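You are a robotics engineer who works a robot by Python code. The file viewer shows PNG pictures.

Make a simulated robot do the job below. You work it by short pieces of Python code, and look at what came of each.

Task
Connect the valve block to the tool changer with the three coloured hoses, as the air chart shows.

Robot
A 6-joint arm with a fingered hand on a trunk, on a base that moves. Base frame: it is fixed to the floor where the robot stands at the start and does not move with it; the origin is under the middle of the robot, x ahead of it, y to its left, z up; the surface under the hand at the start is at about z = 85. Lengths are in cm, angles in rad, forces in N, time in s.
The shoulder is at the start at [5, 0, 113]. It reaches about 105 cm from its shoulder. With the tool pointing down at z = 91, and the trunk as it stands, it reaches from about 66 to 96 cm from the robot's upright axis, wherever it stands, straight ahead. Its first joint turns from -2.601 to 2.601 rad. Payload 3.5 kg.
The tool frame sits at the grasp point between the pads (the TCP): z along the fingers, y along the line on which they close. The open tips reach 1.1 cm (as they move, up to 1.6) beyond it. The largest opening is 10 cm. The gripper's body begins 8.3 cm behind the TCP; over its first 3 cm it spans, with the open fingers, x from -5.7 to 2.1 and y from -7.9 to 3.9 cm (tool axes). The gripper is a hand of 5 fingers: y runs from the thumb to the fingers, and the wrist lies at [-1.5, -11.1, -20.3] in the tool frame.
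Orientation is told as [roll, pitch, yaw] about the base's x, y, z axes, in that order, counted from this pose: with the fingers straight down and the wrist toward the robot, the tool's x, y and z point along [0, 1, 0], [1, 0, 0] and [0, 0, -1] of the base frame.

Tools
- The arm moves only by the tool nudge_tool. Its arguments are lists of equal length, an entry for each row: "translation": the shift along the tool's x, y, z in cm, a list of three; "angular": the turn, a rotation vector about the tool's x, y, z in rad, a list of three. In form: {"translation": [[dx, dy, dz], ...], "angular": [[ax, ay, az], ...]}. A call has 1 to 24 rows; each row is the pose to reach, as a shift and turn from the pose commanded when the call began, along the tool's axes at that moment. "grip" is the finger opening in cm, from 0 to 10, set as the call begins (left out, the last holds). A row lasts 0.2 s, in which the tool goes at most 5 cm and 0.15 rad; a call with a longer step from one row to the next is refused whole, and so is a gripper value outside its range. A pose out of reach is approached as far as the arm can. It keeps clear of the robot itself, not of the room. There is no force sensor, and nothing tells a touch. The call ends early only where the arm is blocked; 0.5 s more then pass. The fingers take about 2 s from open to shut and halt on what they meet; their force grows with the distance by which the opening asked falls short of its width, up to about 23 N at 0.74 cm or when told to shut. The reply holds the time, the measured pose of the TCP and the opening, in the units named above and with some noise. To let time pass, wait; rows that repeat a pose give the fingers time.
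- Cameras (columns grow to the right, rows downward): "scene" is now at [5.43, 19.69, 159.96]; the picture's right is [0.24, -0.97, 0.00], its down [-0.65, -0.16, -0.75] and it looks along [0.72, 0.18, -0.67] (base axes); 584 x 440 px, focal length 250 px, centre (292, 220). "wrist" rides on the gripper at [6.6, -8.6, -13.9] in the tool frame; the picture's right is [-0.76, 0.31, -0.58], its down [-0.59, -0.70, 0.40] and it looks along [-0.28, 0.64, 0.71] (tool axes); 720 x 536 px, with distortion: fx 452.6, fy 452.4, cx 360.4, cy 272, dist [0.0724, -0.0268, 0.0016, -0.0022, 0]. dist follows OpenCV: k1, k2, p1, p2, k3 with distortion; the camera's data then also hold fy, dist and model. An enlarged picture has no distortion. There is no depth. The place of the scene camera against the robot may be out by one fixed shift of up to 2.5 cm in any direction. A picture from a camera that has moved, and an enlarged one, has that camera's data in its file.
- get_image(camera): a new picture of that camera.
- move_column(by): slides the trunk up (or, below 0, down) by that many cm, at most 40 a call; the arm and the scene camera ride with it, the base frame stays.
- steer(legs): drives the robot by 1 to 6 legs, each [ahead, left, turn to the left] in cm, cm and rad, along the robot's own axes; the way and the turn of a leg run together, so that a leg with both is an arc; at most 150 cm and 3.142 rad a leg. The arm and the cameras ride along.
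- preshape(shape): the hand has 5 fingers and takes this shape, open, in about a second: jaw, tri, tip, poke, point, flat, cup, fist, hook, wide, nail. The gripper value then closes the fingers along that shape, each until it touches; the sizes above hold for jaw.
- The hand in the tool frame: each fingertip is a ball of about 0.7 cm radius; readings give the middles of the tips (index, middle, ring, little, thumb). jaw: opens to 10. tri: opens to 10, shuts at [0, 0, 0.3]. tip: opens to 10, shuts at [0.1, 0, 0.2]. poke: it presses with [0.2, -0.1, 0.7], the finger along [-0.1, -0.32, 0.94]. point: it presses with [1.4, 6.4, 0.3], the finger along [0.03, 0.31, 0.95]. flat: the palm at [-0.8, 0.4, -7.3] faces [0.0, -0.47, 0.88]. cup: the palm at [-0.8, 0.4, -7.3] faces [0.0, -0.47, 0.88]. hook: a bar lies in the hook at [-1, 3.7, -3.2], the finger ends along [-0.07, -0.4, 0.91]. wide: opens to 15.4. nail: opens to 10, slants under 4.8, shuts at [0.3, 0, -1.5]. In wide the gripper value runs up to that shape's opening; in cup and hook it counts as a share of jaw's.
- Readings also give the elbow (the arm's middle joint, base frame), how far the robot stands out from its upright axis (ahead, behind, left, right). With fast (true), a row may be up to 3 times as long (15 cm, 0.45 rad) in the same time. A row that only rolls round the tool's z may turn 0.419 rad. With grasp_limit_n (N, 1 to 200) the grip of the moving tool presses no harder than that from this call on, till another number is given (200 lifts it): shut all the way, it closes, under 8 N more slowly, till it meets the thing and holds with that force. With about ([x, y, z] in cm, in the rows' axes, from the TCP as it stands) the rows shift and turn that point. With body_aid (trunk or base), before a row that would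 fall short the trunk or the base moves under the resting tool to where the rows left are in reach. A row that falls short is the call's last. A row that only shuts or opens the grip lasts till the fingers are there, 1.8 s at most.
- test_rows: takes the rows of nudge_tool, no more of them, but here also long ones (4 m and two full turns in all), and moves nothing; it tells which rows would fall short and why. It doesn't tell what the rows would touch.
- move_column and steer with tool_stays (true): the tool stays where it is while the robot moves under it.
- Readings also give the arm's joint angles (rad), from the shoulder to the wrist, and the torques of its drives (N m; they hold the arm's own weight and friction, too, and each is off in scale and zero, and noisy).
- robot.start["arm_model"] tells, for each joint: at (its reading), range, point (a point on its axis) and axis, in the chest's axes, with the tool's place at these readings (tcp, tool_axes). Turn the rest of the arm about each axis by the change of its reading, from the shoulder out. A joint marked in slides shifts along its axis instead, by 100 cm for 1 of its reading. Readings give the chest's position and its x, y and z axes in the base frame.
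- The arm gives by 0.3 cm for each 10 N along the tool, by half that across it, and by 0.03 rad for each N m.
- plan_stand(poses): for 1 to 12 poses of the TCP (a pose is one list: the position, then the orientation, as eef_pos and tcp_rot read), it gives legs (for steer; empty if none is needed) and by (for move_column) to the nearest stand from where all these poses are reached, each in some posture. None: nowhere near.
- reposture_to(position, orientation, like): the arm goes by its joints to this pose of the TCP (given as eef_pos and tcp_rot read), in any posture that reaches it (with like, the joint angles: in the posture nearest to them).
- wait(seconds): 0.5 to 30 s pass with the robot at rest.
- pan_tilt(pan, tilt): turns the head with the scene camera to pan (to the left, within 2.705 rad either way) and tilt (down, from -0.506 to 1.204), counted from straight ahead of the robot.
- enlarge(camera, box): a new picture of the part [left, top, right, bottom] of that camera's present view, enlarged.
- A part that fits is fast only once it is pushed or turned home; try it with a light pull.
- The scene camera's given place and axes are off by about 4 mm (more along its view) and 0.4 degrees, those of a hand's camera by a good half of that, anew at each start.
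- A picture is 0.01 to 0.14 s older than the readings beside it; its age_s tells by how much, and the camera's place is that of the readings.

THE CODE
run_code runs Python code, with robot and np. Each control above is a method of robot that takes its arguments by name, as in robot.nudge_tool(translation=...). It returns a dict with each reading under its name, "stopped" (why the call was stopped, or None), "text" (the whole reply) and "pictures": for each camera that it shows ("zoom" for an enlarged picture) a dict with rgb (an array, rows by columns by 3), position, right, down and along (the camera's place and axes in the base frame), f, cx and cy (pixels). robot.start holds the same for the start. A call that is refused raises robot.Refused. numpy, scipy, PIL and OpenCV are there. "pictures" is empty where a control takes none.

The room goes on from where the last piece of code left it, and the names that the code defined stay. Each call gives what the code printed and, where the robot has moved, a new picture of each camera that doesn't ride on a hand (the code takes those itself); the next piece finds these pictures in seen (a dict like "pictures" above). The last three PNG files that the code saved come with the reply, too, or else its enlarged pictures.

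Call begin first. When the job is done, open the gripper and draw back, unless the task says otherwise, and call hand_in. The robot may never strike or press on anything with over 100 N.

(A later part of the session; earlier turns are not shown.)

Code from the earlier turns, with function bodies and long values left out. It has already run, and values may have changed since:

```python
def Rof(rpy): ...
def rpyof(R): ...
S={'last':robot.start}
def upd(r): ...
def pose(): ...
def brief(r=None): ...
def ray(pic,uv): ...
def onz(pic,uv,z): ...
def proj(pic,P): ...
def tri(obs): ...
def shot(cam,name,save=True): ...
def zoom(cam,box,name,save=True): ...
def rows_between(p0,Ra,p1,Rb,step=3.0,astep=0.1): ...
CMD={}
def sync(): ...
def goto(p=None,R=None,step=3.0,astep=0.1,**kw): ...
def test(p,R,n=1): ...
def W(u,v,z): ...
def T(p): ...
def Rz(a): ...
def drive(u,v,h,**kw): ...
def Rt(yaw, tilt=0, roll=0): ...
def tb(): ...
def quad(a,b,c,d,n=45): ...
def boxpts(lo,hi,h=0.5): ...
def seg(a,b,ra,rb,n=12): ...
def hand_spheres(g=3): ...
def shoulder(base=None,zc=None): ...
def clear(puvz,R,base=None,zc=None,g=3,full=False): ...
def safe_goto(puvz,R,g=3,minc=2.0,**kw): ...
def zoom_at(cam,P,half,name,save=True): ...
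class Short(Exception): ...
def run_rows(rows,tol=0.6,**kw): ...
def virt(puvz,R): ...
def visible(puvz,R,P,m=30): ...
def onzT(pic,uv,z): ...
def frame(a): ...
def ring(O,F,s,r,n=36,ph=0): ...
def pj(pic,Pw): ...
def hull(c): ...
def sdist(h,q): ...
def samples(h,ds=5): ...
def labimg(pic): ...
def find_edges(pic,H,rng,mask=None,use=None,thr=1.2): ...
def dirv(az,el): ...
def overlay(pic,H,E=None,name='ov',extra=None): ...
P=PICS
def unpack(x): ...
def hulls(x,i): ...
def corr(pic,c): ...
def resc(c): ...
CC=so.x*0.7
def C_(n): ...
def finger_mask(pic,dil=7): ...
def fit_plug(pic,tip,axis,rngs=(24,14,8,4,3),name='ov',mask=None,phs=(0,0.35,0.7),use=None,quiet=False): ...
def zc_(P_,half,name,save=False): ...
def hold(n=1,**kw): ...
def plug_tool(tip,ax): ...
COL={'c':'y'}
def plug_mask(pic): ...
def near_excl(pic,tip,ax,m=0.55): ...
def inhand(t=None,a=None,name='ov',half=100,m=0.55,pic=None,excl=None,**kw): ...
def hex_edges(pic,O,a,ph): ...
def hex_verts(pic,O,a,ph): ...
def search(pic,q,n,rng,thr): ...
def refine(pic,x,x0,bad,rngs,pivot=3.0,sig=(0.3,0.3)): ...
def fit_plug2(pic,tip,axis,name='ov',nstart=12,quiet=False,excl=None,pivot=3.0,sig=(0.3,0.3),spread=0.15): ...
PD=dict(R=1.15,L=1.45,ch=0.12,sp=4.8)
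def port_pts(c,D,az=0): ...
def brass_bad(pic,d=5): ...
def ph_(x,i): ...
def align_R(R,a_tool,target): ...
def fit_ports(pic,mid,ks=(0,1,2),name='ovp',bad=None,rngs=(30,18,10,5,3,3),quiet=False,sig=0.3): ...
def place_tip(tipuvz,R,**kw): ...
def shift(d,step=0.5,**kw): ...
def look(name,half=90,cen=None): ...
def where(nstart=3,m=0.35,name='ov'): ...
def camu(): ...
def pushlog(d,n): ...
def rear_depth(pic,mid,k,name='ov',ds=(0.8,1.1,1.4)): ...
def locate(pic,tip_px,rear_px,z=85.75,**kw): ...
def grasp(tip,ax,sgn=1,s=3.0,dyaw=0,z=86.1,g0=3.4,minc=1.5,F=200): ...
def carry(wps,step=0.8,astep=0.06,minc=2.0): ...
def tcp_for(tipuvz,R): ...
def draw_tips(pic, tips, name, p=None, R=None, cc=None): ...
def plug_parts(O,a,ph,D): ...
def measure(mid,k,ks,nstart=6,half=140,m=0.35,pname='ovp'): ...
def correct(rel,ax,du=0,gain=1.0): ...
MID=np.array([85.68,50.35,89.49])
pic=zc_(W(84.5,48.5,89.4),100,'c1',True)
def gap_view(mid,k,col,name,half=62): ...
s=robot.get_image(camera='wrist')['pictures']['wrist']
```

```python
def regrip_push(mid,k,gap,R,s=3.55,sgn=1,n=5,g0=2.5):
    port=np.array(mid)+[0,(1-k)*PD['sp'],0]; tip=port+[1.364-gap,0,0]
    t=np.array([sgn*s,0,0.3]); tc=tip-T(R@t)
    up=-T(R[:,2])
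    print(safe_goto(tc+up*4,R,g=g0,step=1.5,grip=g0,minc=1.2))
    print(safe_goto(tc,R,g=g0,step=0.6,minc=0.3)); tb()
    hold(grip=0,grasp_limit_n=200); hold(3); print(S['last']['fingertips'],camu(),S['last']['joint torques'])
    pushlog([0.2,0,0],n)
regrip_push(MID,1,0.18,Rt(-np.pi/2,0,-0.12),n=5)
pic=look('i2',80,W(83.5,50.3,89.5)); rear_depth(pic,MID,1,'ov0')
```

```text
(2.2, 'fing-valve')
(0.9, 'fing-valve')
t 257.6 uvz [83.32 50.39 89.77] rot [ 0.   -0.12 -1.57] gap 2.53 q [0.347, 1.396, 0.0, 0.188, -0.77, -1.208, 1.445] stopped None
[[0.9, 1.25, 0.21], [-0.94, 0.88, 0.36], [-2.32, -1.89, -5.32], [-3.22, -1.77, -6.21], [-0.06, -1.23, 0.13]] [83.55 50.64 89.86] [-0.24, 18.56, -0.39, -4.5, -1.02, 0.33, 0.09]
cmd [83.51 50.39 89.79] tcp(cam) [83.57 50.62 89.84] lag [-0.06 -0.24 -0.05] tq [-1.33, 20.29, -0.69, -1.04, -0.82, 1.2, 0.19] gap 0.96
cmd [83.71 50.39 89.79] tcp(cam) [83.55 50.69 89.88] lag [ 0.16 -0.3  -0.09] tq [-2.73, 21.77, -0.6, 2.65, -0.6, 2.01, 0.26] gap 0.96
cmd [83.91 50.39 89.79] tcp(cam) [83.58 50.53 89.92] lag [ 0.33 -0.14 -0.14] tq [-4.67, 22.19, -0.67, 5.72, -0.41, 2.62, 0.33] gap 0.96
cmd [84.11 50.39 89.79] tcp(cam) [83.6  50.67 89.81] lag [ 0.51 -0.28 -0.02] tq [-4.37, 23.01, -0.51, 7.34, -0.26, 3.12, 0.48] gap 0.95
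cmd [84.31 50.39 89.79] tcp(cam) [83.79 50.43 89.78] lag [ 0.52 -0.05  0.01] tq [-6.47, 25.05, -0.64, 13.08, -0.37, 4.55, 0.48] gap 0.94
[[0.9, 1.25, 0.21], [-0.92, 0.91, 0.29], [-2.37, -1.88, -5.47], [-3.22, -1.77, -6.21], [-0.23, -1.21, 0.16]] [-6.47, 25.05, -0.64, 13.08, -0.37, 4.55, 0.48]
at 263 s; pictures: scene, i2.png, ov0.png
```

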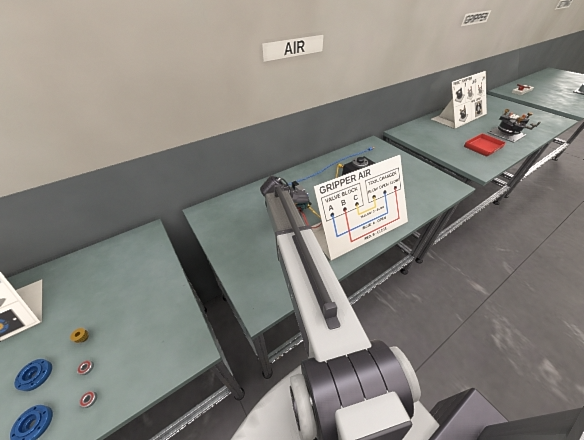

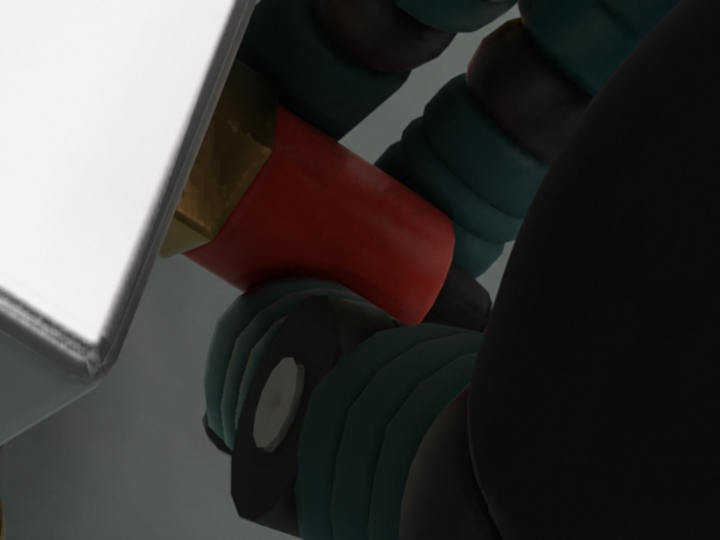

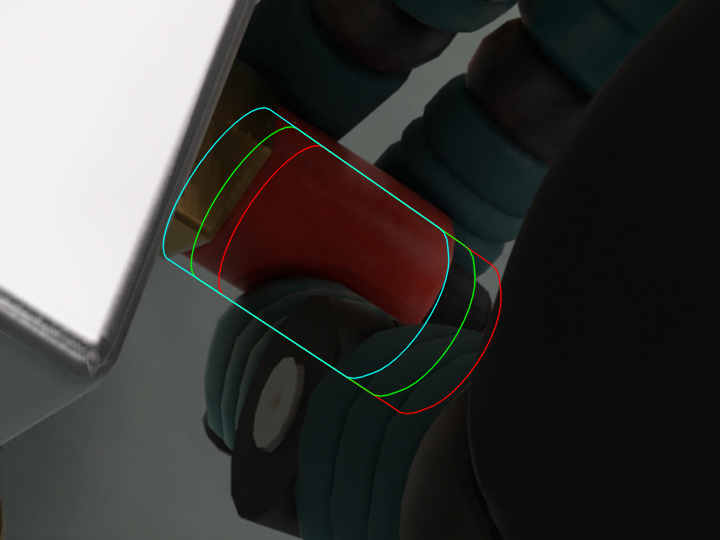

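```python
pushlog([0.15,0,0],2)
pic=zc_(W(83.5,50.3,89.5),80,'i3'); rear_depth(pic,MID,1,'ov0')
c=camu(); shift([c[0]-0.35-T(CMD['p'])[0],0,0],step=0.2); print(camu(),S['last']['joint torques'])
hold(3,grip=2.5)
shift([-0.3,0.5,4.5],step=0.8)
print(safe_goto((79.3,51,96.5),Rt(-np.pi/2,0,-0.2),g=2.8,step=1.5)); tb()
pr=gap_view(MID,1,'r','gr')
```

```text
cmd [84.46 50.39 89.79] tcp(cam) [84.01 50.61 89.88] lag [ 0.45 -0.22 -0.09] tq [-5.84, 23.62, -0.7, 8.78, -0.2, 3.65, 0.47] gap 0.93
cmd [84.61 50.39 89.79] tcp(cam) [84.24 50.6  89.8 ] lag [ 0.38 -0.21 -0.01] tq [-6.39, 24.26, -0.19, 9.92, -0.31, 3.78, 0.38] gap 0.92
[84.05 50.53 89.8 ] [-1.8, 19.38, -0.84, -4.04, -0.43, 0.69, 0.12]
(3.4, 'fing-valve')
t 270.3 uvz [79.29 51.15 96.49] rot [ 0.   -0.2  -1.57] gap 2.64 q [0.337, 1.473, 0.0, 0.136, -0.836, -1.257, 1.419] stopped None
at 270 s; pictures: scene, ov0.png, gr.png
```

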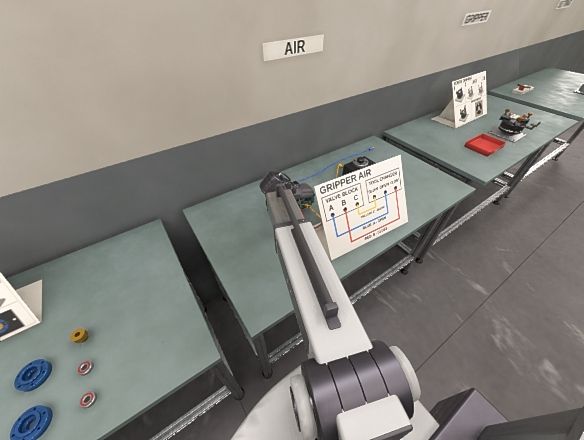

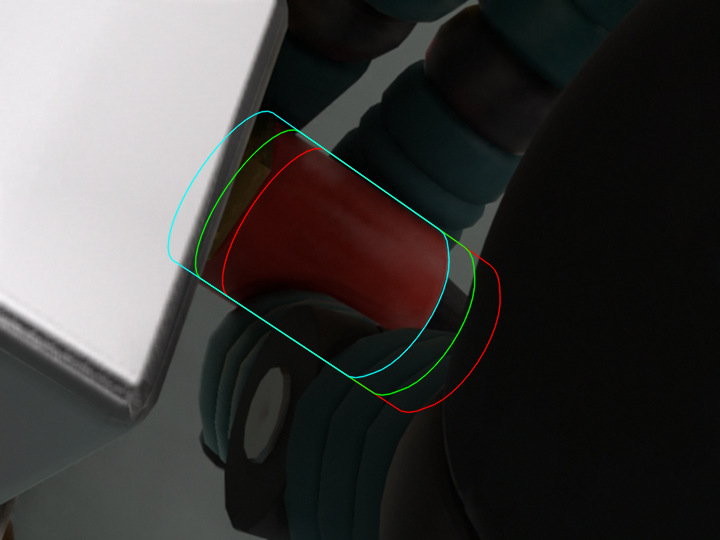

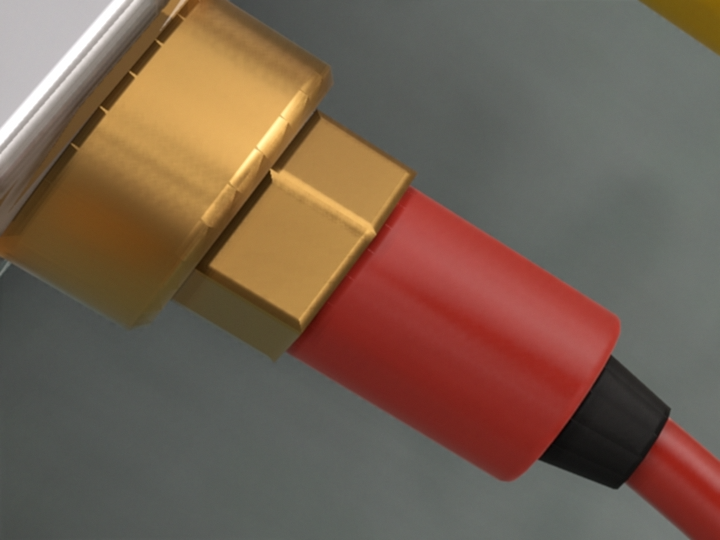

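```python
regrip_push(MID,1,0.0,Rt(-np.pi/2,0,-0.12),s=3.2,n=0)
pushlog([-0.15,0,0],3)
shift([0.45,0,0],step=0.2); hold(3,grip=2.5)
shift([-0.3,0.5,4.5],step=0.8)
print(safe_goto((79.3,51,96.5),Rt(-np.pi/2,0,-0.2),g=2.8,step=1.5)); tb()
pr=gap_view(MID,1,'r','gr'); py=gap_view(MID,2,'y','gy')
for rl in(0,-0.05,-0.1): print(clear((83.5,45.6,89.8),Rt(-np.pi/2,0,rl),g=2.3))
```

```text
(1.7, 'fing-valve')
(0.5, 'fing-valve')
t 273.3 uvz [83.87 50.43 89.85] rot [-0.   -0.12 -1.57] gap 2.64 q [0.344, 1.396, 0.0, 0.194, -0.777, -1.213, 1.447] stopped None
[[0.94, 1.24, 0.3], [-1.23, 0.9, 0.39], [-2.23, -1.95, -5.31], [-3.12, -1.65, -6.22], [0.13, -1.15, 0.23]] [83.91 50.56 89.8 ] [-0.05, 19.98, -0.49, -3.59, -0.9, 0.42, 0.12]
cmd [83.69 50.39 89.79] tcp(cam) [83.9  50.57 89.8 ] lag [-0.21 -0.18 -0.02] tq [0.0, 18.93, -0.34, -5.55, -0.99, 0.12, 0.05] gap 0.97
cmd [83.54 50.39 89.79] tcp(cam) [83.83 50.61 89.84] lag [-0.29 -0.22 -0.05] tq [0.18, 18.04, -0.22, -7.68, -0.82, -0.43, -0.04] gap 0.96
cmd [83.39 50.39 89.79] tcp(cam) [83.67 50.66 89.74] lag [-0.28 -0.28  0.05] tq [1.7, 16.46, -0.29, -10.89, -0.93, -1.34, -0.13] gap 0.91
(3.4, 'fing-valve')
t 282.2 uvz [79.12 51.1  96.53] rot [-0.   -0.2  -1.57] gap 2.45 q [0.339, 1.473, 0.0, 0.136, -0.833, -1.258, 1.414] stopped None
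L=69.2 fing-valve 0.8 thumb-valve 1.3 boom-chart 2.1 palm-valve 2.3
L=68.9 fing-valve 0.8 thumb-valve 1.2 palm-valve 2.4 boom-chart 2.9
L=68.6 fing-valve 0.8 thumb-valve 1.2 palm-valve 2.4 boom-chart 3.8
at 282 s; pictures: scene, gr.png, gy.png
```

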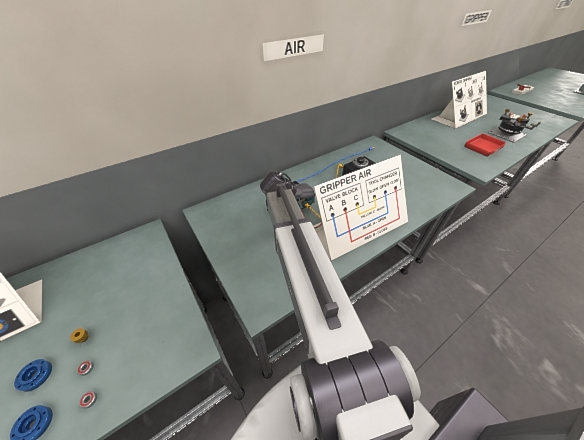

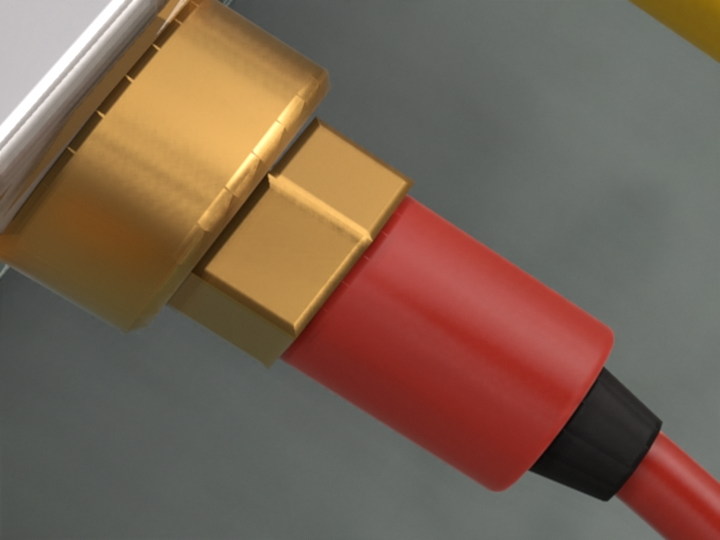

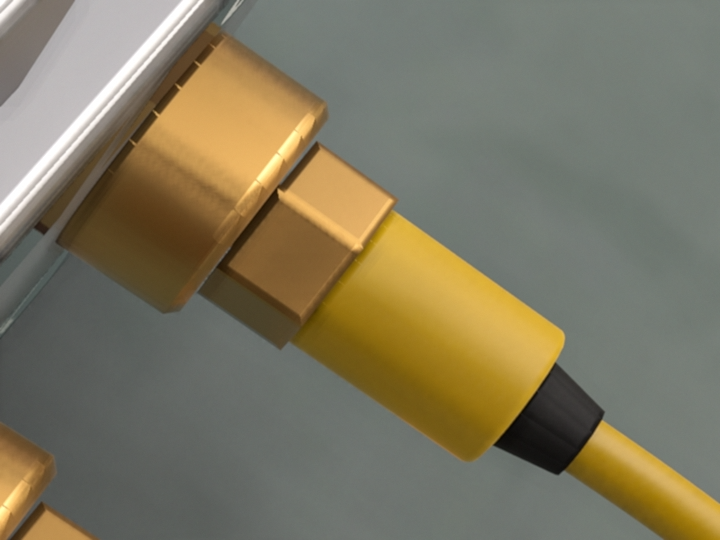

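```python
regrip_push(MID,2,0.04,Rt(-np.pi/2,0,-0.05),s=3.5,n=5,g0=2.3)
c=camu(); shift([c[0]-0.35-T(CMD['p'])[0],0,0],step=0.2); print(camu(),S['last']['joint torques'])
hold(3,grip=2.3)
shift([-0.1,0.1,4],step=0.8)
print(safe_goto((79.3,51,96.5),Rt(-np.pi/2,0,-0.2),g=2.8,step=1.5)); tb()
pr=gap_view(MID,1,'r','gr'); py=gap_view(MID,2,'y','gy')
```

```text
(2.0, 'fing-valve')
(0.7, 'fing-valve')
t 285.4 uvz [83.5  45.63 89.83] rot [ 0.   -0.05 -1.57] gap 2.31 q [0.429, 1.414, 0.0, 0.211, -0.684, -1.18, 1.339] stopped None
[[1.11, 1.32, 0.33], [-0.85, 1.02, 0.3], [-2.33, -1.96, -5.39], [-3.15, -1.71, -6.26], [0.15, -1.13, 0.26]] [83.35 45.93 89.77] [-4.64, 22.27, -0.58, 1.9, -0.11, 2.02, 0.23]
cmd [83.7  45.59 89.79] tcp(cam) [83.36 45.92 89.77] lag [ 0.35 -0.32  0.02] tq [-4.79, 22.46, -0.73, 3.32, -0.03, 2.56, 0.29] gap 1.05
cmd [83.9  45.59 89.79] tcp(cam) [83.39 45.71 89.85] lag [ 0.52 -0.12 -0.06] tq [-7.26, 24.4, -0.52, 10.24, 0.3, 3.82, 0.48] gap 1.04
cmd [84.1  45.59 89.79] tcp(cam) [83.33 45.71 89.73] lag [ 0.77 -0.11  0.06] tq [-9.94, 25.58, -0.34, 14.24, 0.85, 4.9, 0.69] gap 1.04
cmd [84.3  45.59 89.79] tcp(cam) [83.58 45.79 89.76] lag [ 0.72 -0.19  0.03] tq [-10.86, 26.01, -0.47, 18.62, 0.97, 5.87, 0.8] gap 1.02
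OFF 1.07 0.019 t: 290.7
eef_pos: [75.87, 57.26, 89.75]
tcp_rot: [-0.011, -0.049, -1.439]
finger_gap: 1.02
shape: tri
fingertips: [[1.01, 1.25, 0.26], [-0.81, 0.91, 0.33], [-2.33, -1.96, -5.39], [-3.15, -1.71, -6.26], [0.16, -1.25, 0.1]]
joint angles: [0.429, 1.412, 0.0, 0.216, -0.688, -1.197, 1.344]
joint torques: [-13.51, 27.75, -0.32, 22.82, 1.13, 6.62, 0.91]
elbow: [63.76, 72.06, 111.07]
joints allow a turn about the tool's z of: [1.047, -2.793]
trunk travel left (down, up): [-69.8, 1.2]
robot x, y, heading: [2.31, 87.42, 0.15]
stands out: [77.2, 31.7, 31.0, 45.3]
chest position: [1.83, 87.36, 120.27]
chest axes: [[0.9888, 0.1492, 0.0031], [-0.1492, 0.9888, 0.0], [-0.0031, -0.0004, 1.0]]
head pan, tilt: [-0.6, 0.799]
Traceback (most recent call last):
  File "code72", line 9, in regrip_push
    pushlog([0.2,0,0],n)
    ~~~~~~~^^^^^^^^^^^^^
  File "code45", line 7, in pushlog
    shift(d,step=0.15,tol=1.0); c=camu(); print('cmd',T(CMD['p']),'tcp(cam)',c,'lag',T(CMD['p'])-c,'tq',S['last']['joint torques'],'gap',S['last']['finger_gap'])
    ~~~~~^^^^^^^^^^^^^^^^^^^^^
  File "code41", line 3, in shift
    return run_rows(rows_between(CMD['p'],CMD['R'],CMD['p']+W(*d),CMD['R'],step),**kw)
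  File "code15", line 14, in run_rows
    print('OFF',round(dp,2),round(da,3),r['text']); sync(); raise Short(str(r['stopped']))
                                                            ^^^^^^^^^^^^^^^^^^^^^^^^^^^^^^
Short: None
at 291 s; pictures: scene
```

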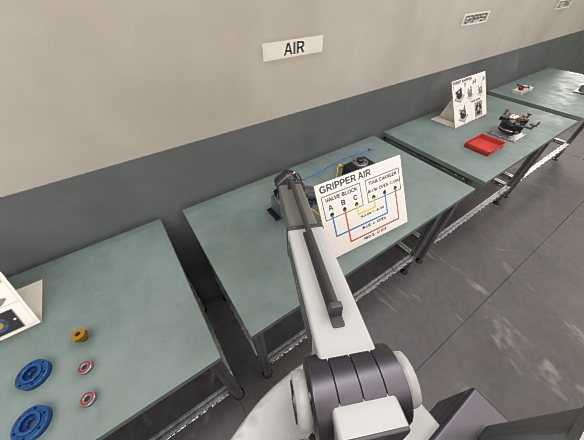

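```python
CMD['p']=W(84.5,45.59,89.79); CMD['R']=Rt(-np.pi/2,0,-0.05)
pushlog([-0.6,0,0],2)
hold(3,grip=2.2); print(S['last']['fingertips'],S['last']['joint torques'])
shot('wrist','w36')
shift([-0.1,-0.1,4],step=0.6); tb(); print(T(CMD['p']))
print(safe_goto((79.3,51,96.5),Rt(-np.pi/2,0,-0.2),g=2.8,step=1.5)); tb()
pr=gap_view(MID,1,'r','gr'); py=gap_view(MID,2,'y','gy')
```

```text
cmd [83.9  45.59 89.79] tcp(cam) [83.47 45.69 89.82] lag [ 0.43 -0.1  -0.03] tq [-7.54, 23.39, -0.59, 9.59, 0.57, 3.78, 0.35] gap 1.02
cmd [83.3  45.59 89.79] tcp(cam) [83.36 45.66 89.75] lag [-0.06 -0.07  0.04] tq [-1.77, 22.25, -0.64, -2.6, -0.59, 0.98, 0.02] gap 0.99
[[0.9, 1.8, 0.42], [-0.9, 1.81, 0.43], [-2.33, -1.73, -4.16], [-3.34, -1.6, -4.79], [0.02, -1.88, 0.27]] [-0.37, 18.74, -0.67, -5.07, -0.79, 0.06, -0.02]
t 296.5 uvz [83.24 45.53 93.84] rot [ 0.   -0.05 -1.57] gap 2.33 q [0.435, 1.473, 0.0, 0.204, -0.668, -1.223, 1.297] stopped None
[83.2  45.49 93.79]
(3.2, 'fing-valve')
t 297.9 uvz [79.28 51.08 96.54] rot [ 0.   -0.2  -1.57] gap 2.33 q [0.337, 1.471, 0.0, 0.136, -0.836, -1.255, 1.422] stopped None
at 298 s; pictures: scene, w36.png, gr.png, gy.png
```

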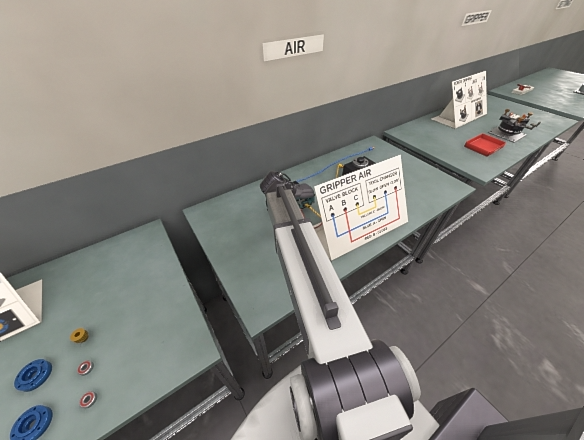

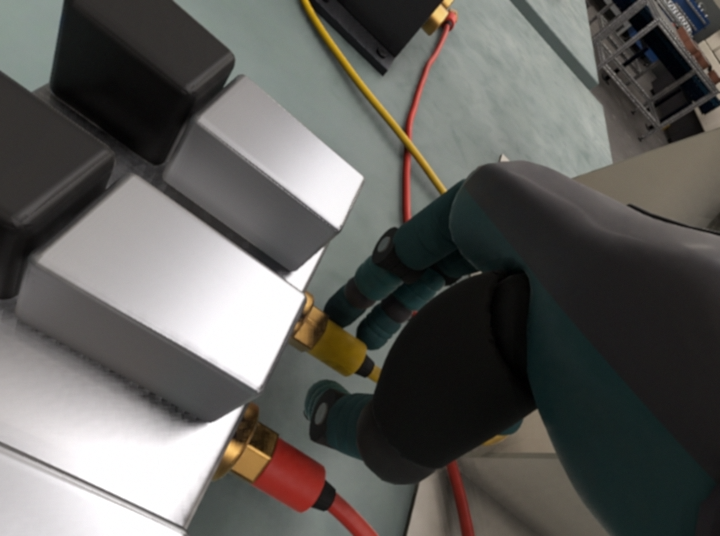

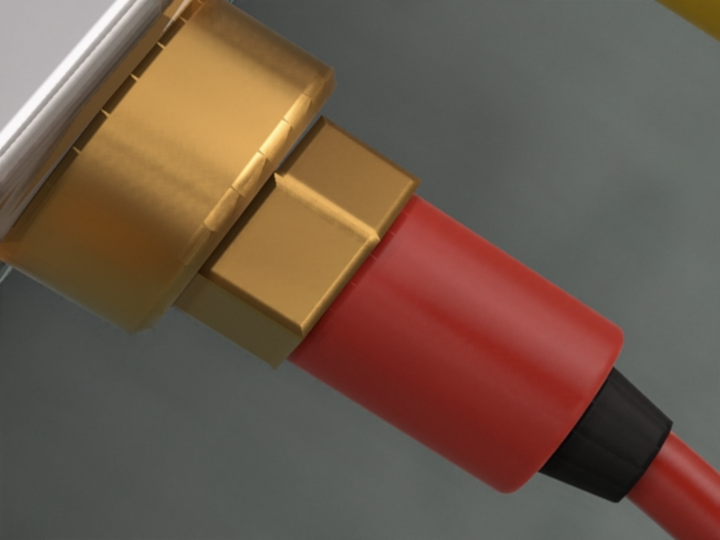

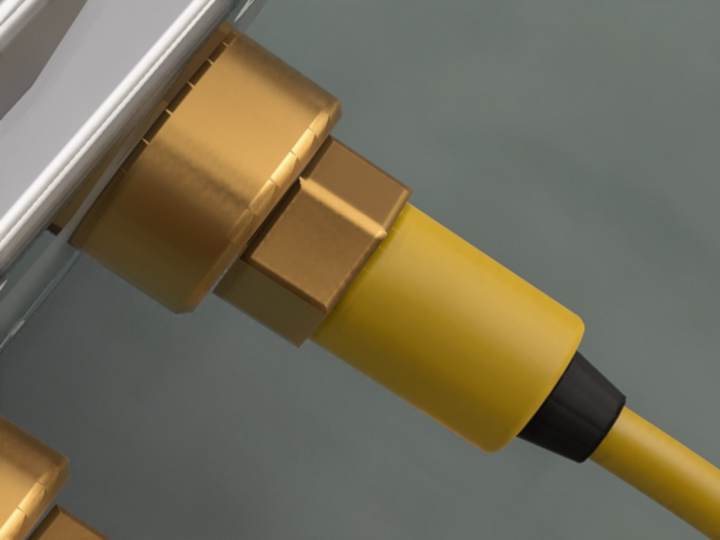

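```python
COL['c']='b'
print(safe_goto((84,58,104),Rt(-1.3,0,-0.1),g=3,grip=3.4))
print(safe_goto((99,54,106),Rt(-0.4),g=3.4)); tb()
shot('wrist','w37')
pic=zc_(W(106.3,49,85.75),62,'b1',True)
for base in[(16,74,0),(16,78,0),(16,82,0),(18,82,0),(18,86,0)]:
    for yw in(0,-0.15,-0.3):
        print(base,yw,clear((106.3,48.5,86.1),Rt(yw),base,108,3.4))
```

```text
(4.2, 'palm-chart')
(7.5, 'fing-valve')
t 301.6 uvz [ 99.09  54.18 105.93] rot [ 0.   0.  -0.4] gap 3.39 q [0.405, 1.653, 0.0, 0.265, 0.003, -1.009, -0.002] stopped None
(16, 74, 0) 0 L=78.9 boom-chart -2.6 palm-valve 2.3 wrist-valve 2.4 thumb-valve 2.6
(16, 74, 0) -0.15 L=78.3 boom-chart -1.6 palm-valve 2.1 wrist-valve 2.4 thumb-valve 2.7
(16, 74, 0) -0.3 L=77.9 boom-chart -0.5 palm-valve 2.1 wrist-valve 2.4 thumb-valve 2.9
(16, 78, 0) 0 L=80.4 boom-chart -1.4 palm-valve 2.3 wrist-valve 2.4 thumb-valve 2.6
(16, 78, 0) -0.15 L=79.7 boom-chart -0.4 palm-valve 2.1 wrist-valve 2.4 thumb-valve 2.7
(16, 78, 0) -0.3 L=79.2 boom-chart 0.7 palm-valve 2.1 wrist-valve 2.4 thumb-valve 2.9
(16, 82, 0) 0 L=82.0 boom-chart -0.3 palm-valve 2.3 wrist-valve 2.4 thumb-valve 2.6
(16, 82, 0) -0.15 L=81.2 boom-chart 0.7 palm-valve 2.1 wrist-valve 2.4 thumb-valve 2.7
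(16, 82, 0) -0.3 L=80.7 boom-chart 1.8 palm-valve 2.1 wrist-valve 2.4 thumb-valve 2.9
(18, 82, 0) 0 L=80.2 boom-chart -0.0 palm-valve 2.3 wrist-valve 2.4 thumb-valve 2.6
(18, 82, 0) -0.15 L=79.4 boom-chart 0.9 palm-valve 2.1 wrist-valve 2.4 thumb-valve 2.7
(18, 82, 0) -0.3 L=78.8 boom-chart 2.0 palm-valve 2.1 wrist-valve 2.4 thumb-valve 2.9
(18, 86, 0) 0 L=82.0 boom-chart 1.0 palm-valve 2.3 wrist-valve 2.4 thumb-valve 2.6
(18, 86, 0) -0.15 L=81.2 boom-chart 2.0 palm-valve 2.1 wrist-valve 2.4 thumb-valve 2.7
(18, 86, 0) -0.3 L=80.5 palm-valve 2.1 wrist-valve 2.4 thumb-valve 2.9 boom-chart 3.1
at 302 s; pictures: scene, w37.png, b1.png
```

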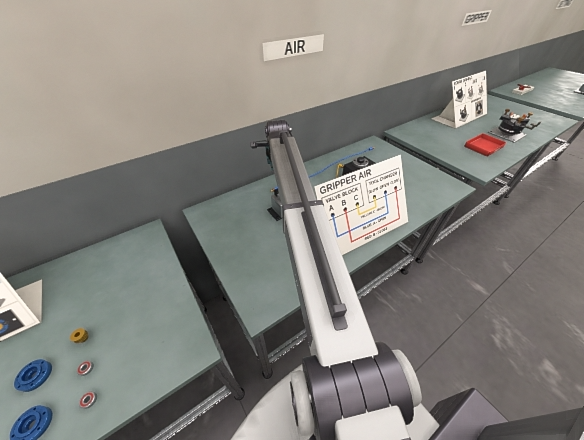

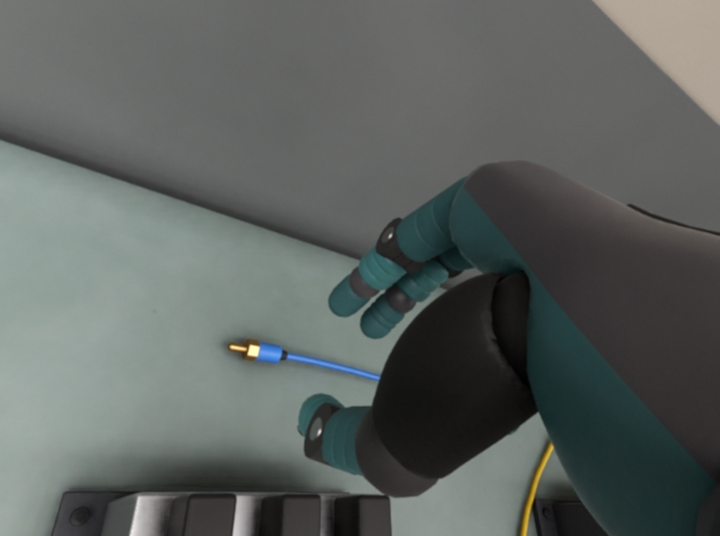

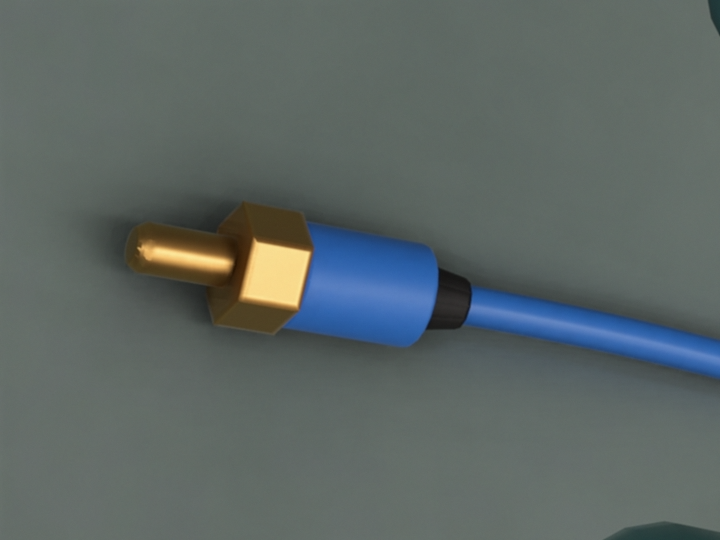

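```python
tipB,axB=locate(pic,(132,250),(425,297))
g=T(tipB-axB*2.6); print(g)
for base,zc in[((15.1,86.1,0),120.3),((16,82,0),108)]:
  for yw,tl,rl in[(-0.3,-0.2,0),(-0.2,-0.3,0),(-0.3,-0.3,0),(-0.3,-0.2,-0.1),(-0.45,0,0),(-0.45,-0.15,0),(-0.35,-0.15,0)]:
    print(base,yw,tl,rl,clear((g[0],g[1],86.5),Rt(yw,tl,rl),base,zc,3.4))
```

```text
plug tip [106.03  52.24  85.66] az 1.577 el -0.010 ph 0.61 score 194/205 alts [(191, np.float64(1.58), np.float64(-0.01)), (191, np.float64(1.58), np.float64(-0.01)), (191, np.float64(1.58), np.float64(-0.01))]
[106.04  49.64  85.68]
(15.1, 86.1, 0) -0.3 -0.2 0 L=83.1 palm-valve 2.8 wrist-valve 3.1 thumb-valve 3.1 cam-valve 5.1
(15.1, 86.1, 0) -0.2 -0.3 0 L=82.7 palm-valve 2.7 wrist-valve 2.9 thumb-valve 3.0 cam-valve 4.4
(15.1, 86.1, 0) -0.3 -0.3 0 L=83.0 palm-valve 3.0 wrist-valve 3.1 thumb-valve 3.3 cam-valve 5.3
(15.1, 86.1, 0) -0.3 -0.2 -0.1 L=81.4 palm-valve 1.4 wrist-valve 1.7 thumb-valve 2.3 cam-valve 3.7
(15.1, 86.1, 0) -0.45 0 0 L=83.2 palm-valve 2.3 wrist-valve 2.7 thumb-valve 2.9 boom-chart 3.9
(15.1, 86.1, 0) -0.45 -0.15 0 L=83.4 palm-valve 3.0 wrist-valve 3.2 thumb-valve 3.4 palm-table 5.3
(15.1, 86.1, 0) -0.35 -0.15 0 L=83.2 palm-valve 2.8 wrist-valve 3.1 thumb-valve 3.1 boom-chart 5.3
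(16, 82, 0) -0.3 -0.2 0 L=79.7 palm-valve 2.8 wrist-valve 3.1 thumb-valve 3.1 cam-valve 5.1
(16, 82, 0) -0.2 -0.3 0 L=79.3 palm-valve 2.7 wrist-valve 2.9 thumb-valve 3.0 cam-valve 4.4
(16, 82, 0) -0.3 -0.3 0 L=79.7 palm-valve 3.0 wrist-valve 3.1 thumb-valve 3.3 cam-valve 5.3
(16, 82, 0) -0.3 -0.2 -0.1 L=77.8 palm-valve 1.4 wrist-valve 1.7 thumb-valve 2.3 cam-valve 3.7
(16, 82, 0) -0.45 0 0 L=79.8 palm-valve 2.3 wrist-valve 2.7 thumb-valve 2.9 boom-chart 3.6
(16, 82, 0) -0.45 -0.15 0 L=80.1 palm-valve 3.0 wrist-valve 3.2 thumb-valve 3.4 palm-table 5.3
(16, 82, 0) -0.35 -0.15 0 L=79.8 palm-valve 2.8 wrist-valve 3.1 thumb-valve 3.1 boom-chart 4.9
at 302 s; pictures: ov.png
```

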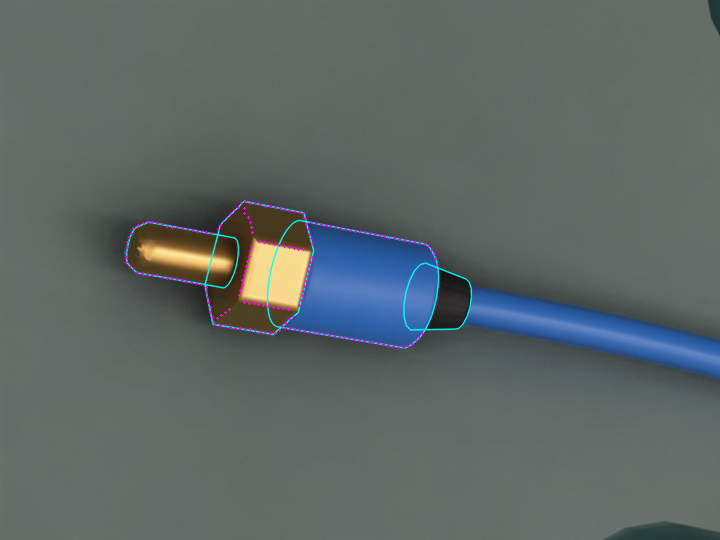

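```python
print(safe_goto((97,62,104),Rt(-0.3),g=3.4))
drive(16,82,0)
upd(robot.move_column(by=-11,tool_stays=True)); sync(); tb(); print(S['last']['chest position'])
Rg=Rt(-0.3,-0.15,0)
print(safe_goto((105,52,97),Rg,g=3.4,step=2))
print(safe_goto((105.6,49.7,91),Rg,g=3.4,step=1.5)); tb()
pic=zc_(tipB-axB*2.3,80,'b1')
tipB,axB=fit_plug2(pic,tipB,axB,excl=near_excl(pic,tipB,axB,0.8),nstart=3)
shot('wrist','w38'); zoom_at('scene',W(80,55,105),70,'s8')
```

```text
(8.4, 'fing-valve')
base uv [16.   81.93] h 0.0 stopped None
t 305.9 uvz [ 97.93  57.92 103.86] rot [ 0.   0.  -0.3] gap 3.39 q [0.328, 1.78, 0.0, 0.234, 0.017, -1.136, -0.026] stopped None
[3.74, 83.46, 109.46]
(4.6, 'thumb-valve')
(3.4, 'thumb-valve')
t 309.8 uvz [105.67  50.01  90.91] rot [-0.15  0.   -0.3 ] gap 3.39 q [0.354, 1.593, 0.0, 0.314, -0.105, -0.942, -0.07] stopped None
plug tip [105.97  52.12  85.69] az 1.580 el -0.002 ph -0.43 score 261/280 alts [(256, np.float64(1.58), np.float64(-0.0)), (256, np.float64(1.58), np.float64(-0.0)), (256, np.float64(1.58), np.float64(-0.0))]
at 310 s; pictures: scene, ov.png, w38.png, s8.png
```

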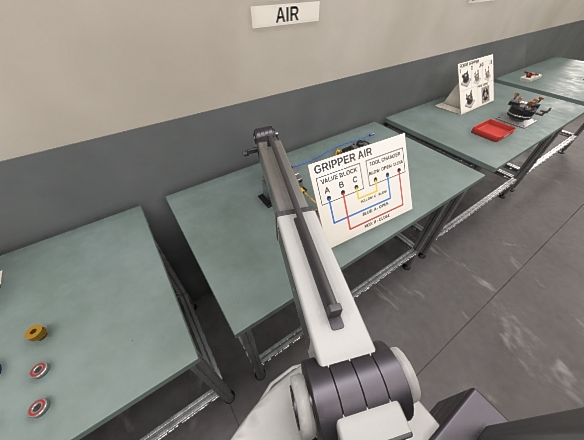

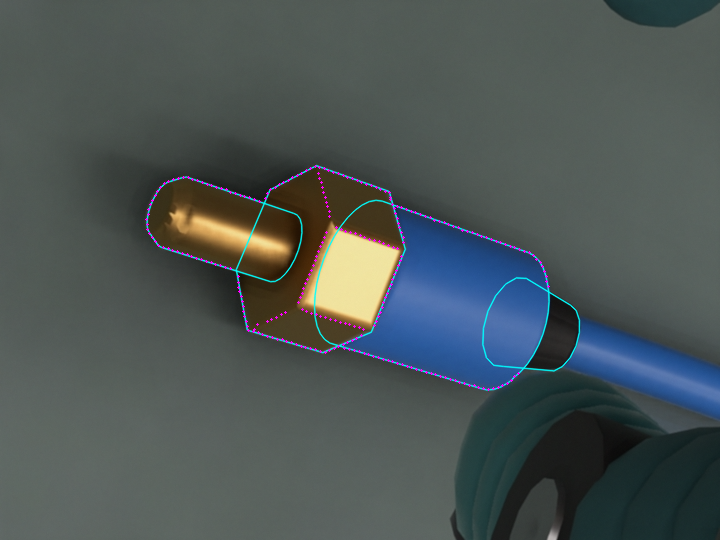

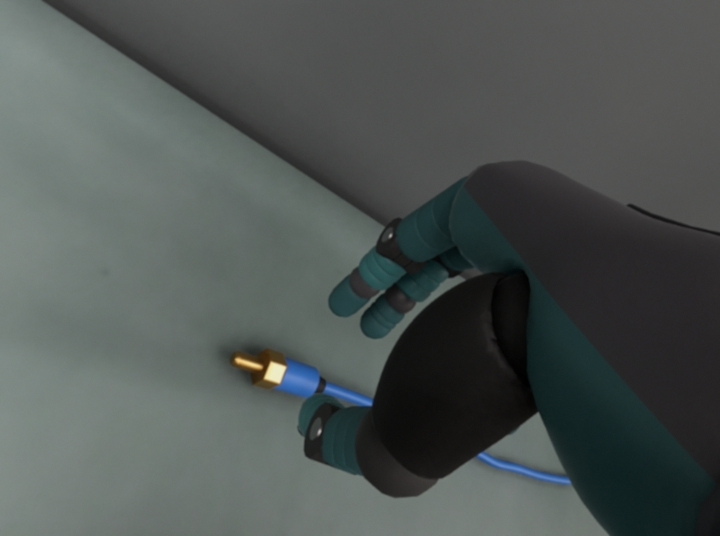

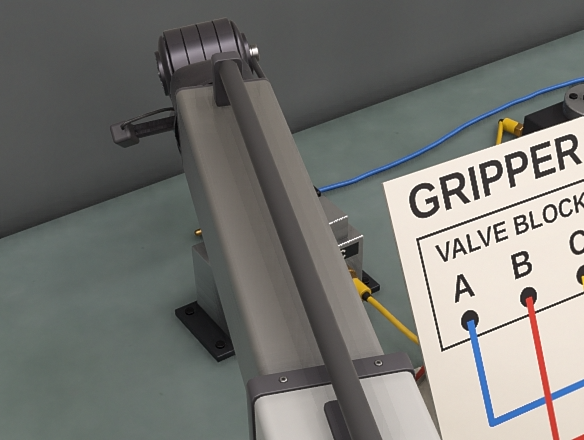

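```python
g=T(tipB-axB*2.8)
print(safe_goto((g[0],g[1],86.5),Rg,g=3.4,step=0.8)); tb()
hold(grip=0,grasp_limit_n=6); hold(3); tb(); print(S['last']['fingertips'])
print(safe_goto((g[0]-0.3,g[1]+7,86.55),Rt(-0.1,-0.1),g=1.5,step=0.6,astep=0.03)); tb()
shot('wrist','w39')
hold(3,grip=3.4)
shift([0,0,2.5],step=0.6)
print(safe_goto((g[0]-0.6,g[1]+7,91),Rt(0),g=3.4)); tb()
pic=zc_(W(g[0]-0.3,g[1]+7.5,85.75),90,'b1',True)
```

```text
(2.7, 'palm-valve')
t 311.3 uvz [105.99  49.56  86.49] rot [-0.15  0.   -0.3 ] gap 3.39 q [0.358, 1.539, 0.0, 0.319, -0.108, -0.887, -0.066] stopped None
t 313.9 uvz [105.94  49.45  86.6 ] rot [-0.15  0.   -0.3 ] gap 1.5 q [0.358, 1.539, 0.0, 0.319, -0.108, -0.887, -0.066] stopped None
[[0.88, 0.89, 0.29], [-0.78, 1.42, 0.31], [-2.24, -1.95, -4.64], [-3.11, -1.72, -5.6], [-0.04, -1.53, 0.27]]
(2.2, 'thumb-valve')
t 316.7 uvz [105.72  56.29  86.64] rot [-0.1 -0.  -0.1] gap 1.12 q [0.318, 1.539, 0.0, 0.297, 0.061, -0.888, -0.267] stopped None
(2.5, 'thumb-valve')
t 321.1 uvz [105.51  56.67  90.97] rot [ 0. -0. -0.] gap 3.61 q [0.354, 1.595, 0.0, 0.302, 0.251, -0.991, -0.421] stopped None
at 321 s; pictures: scene, w39.png, b1.png
```

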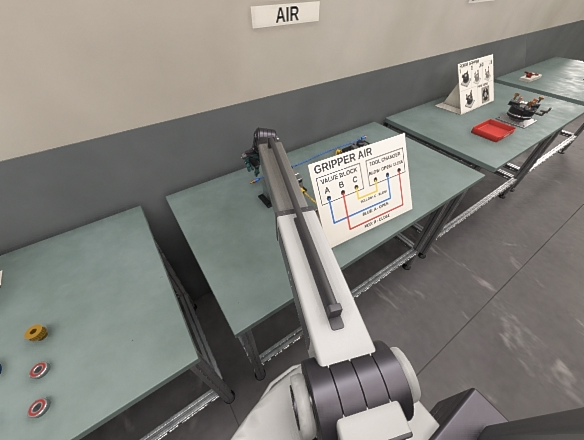

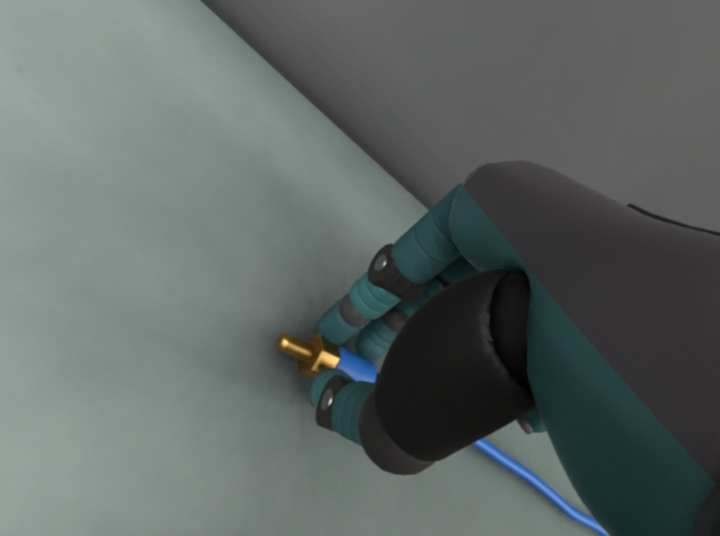

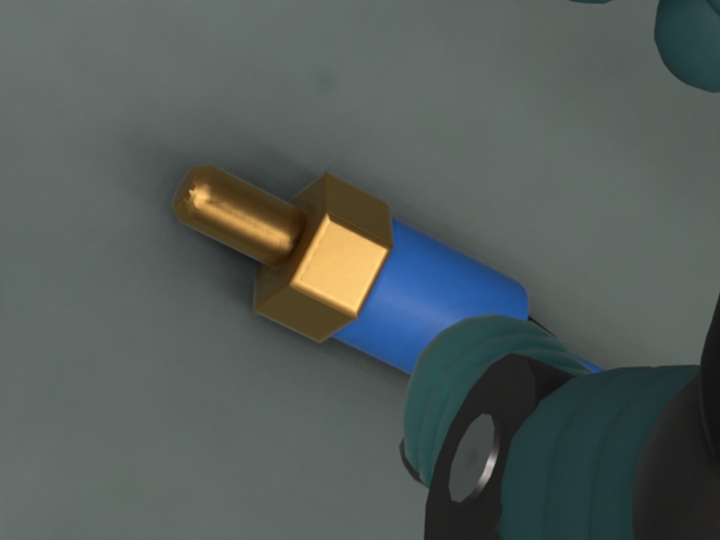

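```python
print(safe_goto((98,62,104),Rt(0),g=3.4))
upd(robot.move_column(by=11)); sync(); tb()
print(safe_goto((90,78,126),Rt(0),g=3.4)); tb()
upd(robot.pan_tilt(pan=0.35,tilt=0.8))
drive(15,-12,0); tb()
print(safe_goto((92,0,118),Rt(0),g=3.4)); tb()
shot('wrist','w40')
```

```text
(2.2, 'thumb-valve')
t 324.6 uvz [ 98.02  62.19 114.89] rot [ 0. -0. -0.] gap 3.63 q [0.316, 1.784, 0.0, 0.229, 0.204, -1.168, -0.33] stopped None
(20.1, 'boom-chart')
t 326.9 uvz [ 89.92  77.78 125.99] rot [ 0.  0. -0.] gap 3.63 q [0.103, 1.993, 0.0, 0.157, 0.061, -1.347, -0.089] stopped None
base uv [ 16.43 -12.93] h 0.017 stopped None
t 333.6 uvz [ 90.05 -15.41 126.1 ] rot [ 0.   -0.    0.01] gap 3.63 q [0.103, 1.991, 0.0, 0.157, 0.063, -1.347, -0.091] stopped None
(20.9, 'fing-changer')
t 335.9 uvz [ 91.79  -0.07 118.1 ] rot [-0. -0.  0.] gap 3.63 q [-0.155, 1.861, 0.0, 0.154, -0.108, -1.222, 0.173] stopped None
at 336 s; pictures: scene, w40.png
```

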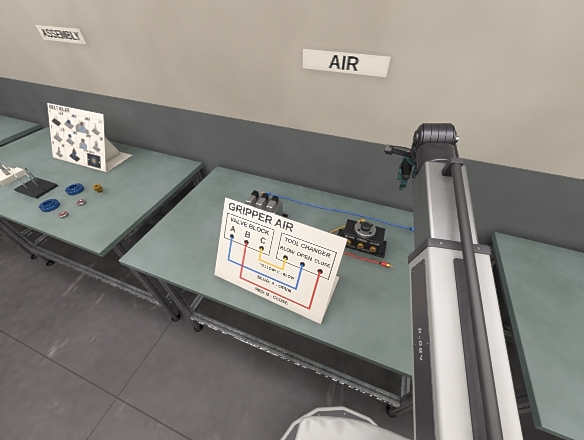

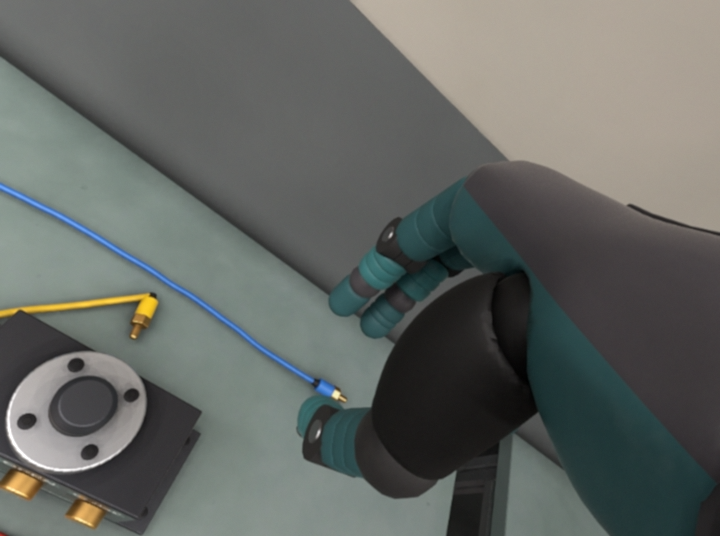

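```python
COL['c']='y'
pic=zc_(W(102,10,85.75),70,'y7',True)
print(safe_goto((88,4,110),Rt(0.3),g=3.4)); tb()
shot('wrist','w41')
zc_(W(86,6,89.4),110,'t1',True)
```

```text
(12.9, 'fing-changer')
t 337.2 uvz [ 87.79   3.95 110.07] rot [-0.  -0.   0.3] gap 3.63 q [-0.18, 1.744, 0.0, 0.106, 0.066, -1.1, -0.11] stopped None
at 337 s; pictures: scene, y7.png, w41.png, t1.png
```

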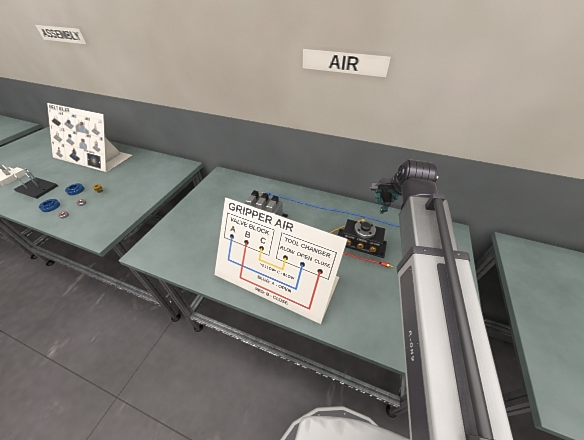

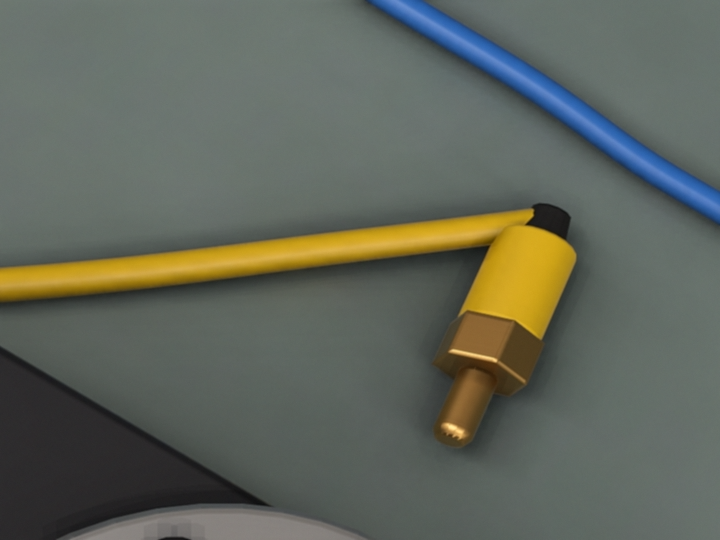

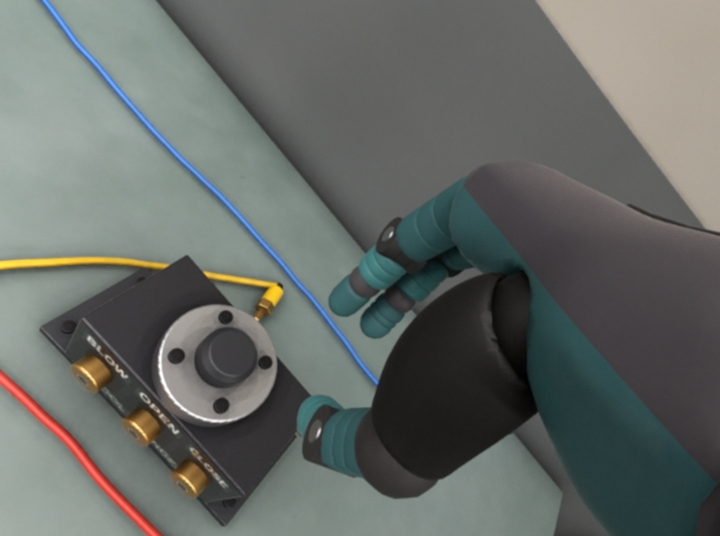

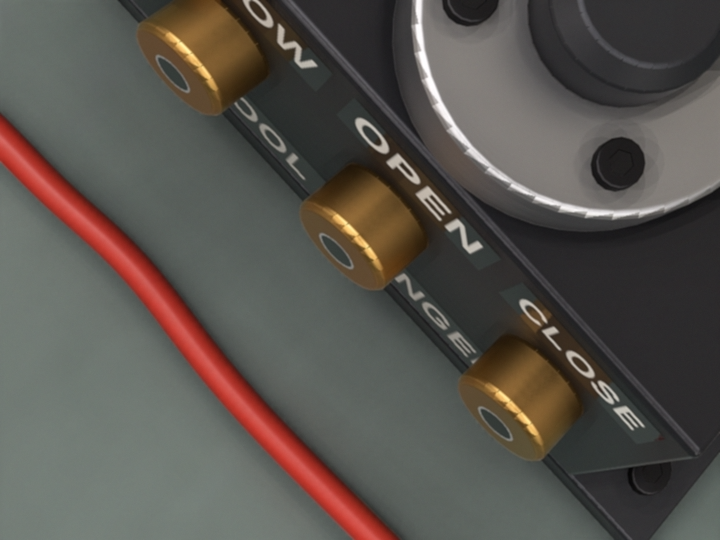

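```python
tipY,axY=locate(P['y7c'],(452,435),(543,245))
print(safe_goto((85,-3,102),Rt(0.9),g=3.4)); tb()
shot('wrist','w42')
zc_(W(86,6,89.4),130,'t2',True)
```

```text
plug tip [100.12   6.93  85.97] az -2.907 el -0.014 ph 0.37 score 140/147 alts [(137, np.float64(-2.91), np.float64(-0.01)), (112, np.float64(-2.91), np.float64(-0.01)), (112, np.float64(-2.91), np.float64(-0.01))]
(5.8, 'fing-changer')
t 338.7 uvz [ 84.86  -2.86 101.86] rot [-0.   0.   0.9] gap 3.63 q [0.026, 1.606, 0.0, 0.103, 0.529, -1.223, -0.997] stopped None
at 339 s; pictures: scene, ov.png, w42.png, t2.png
```

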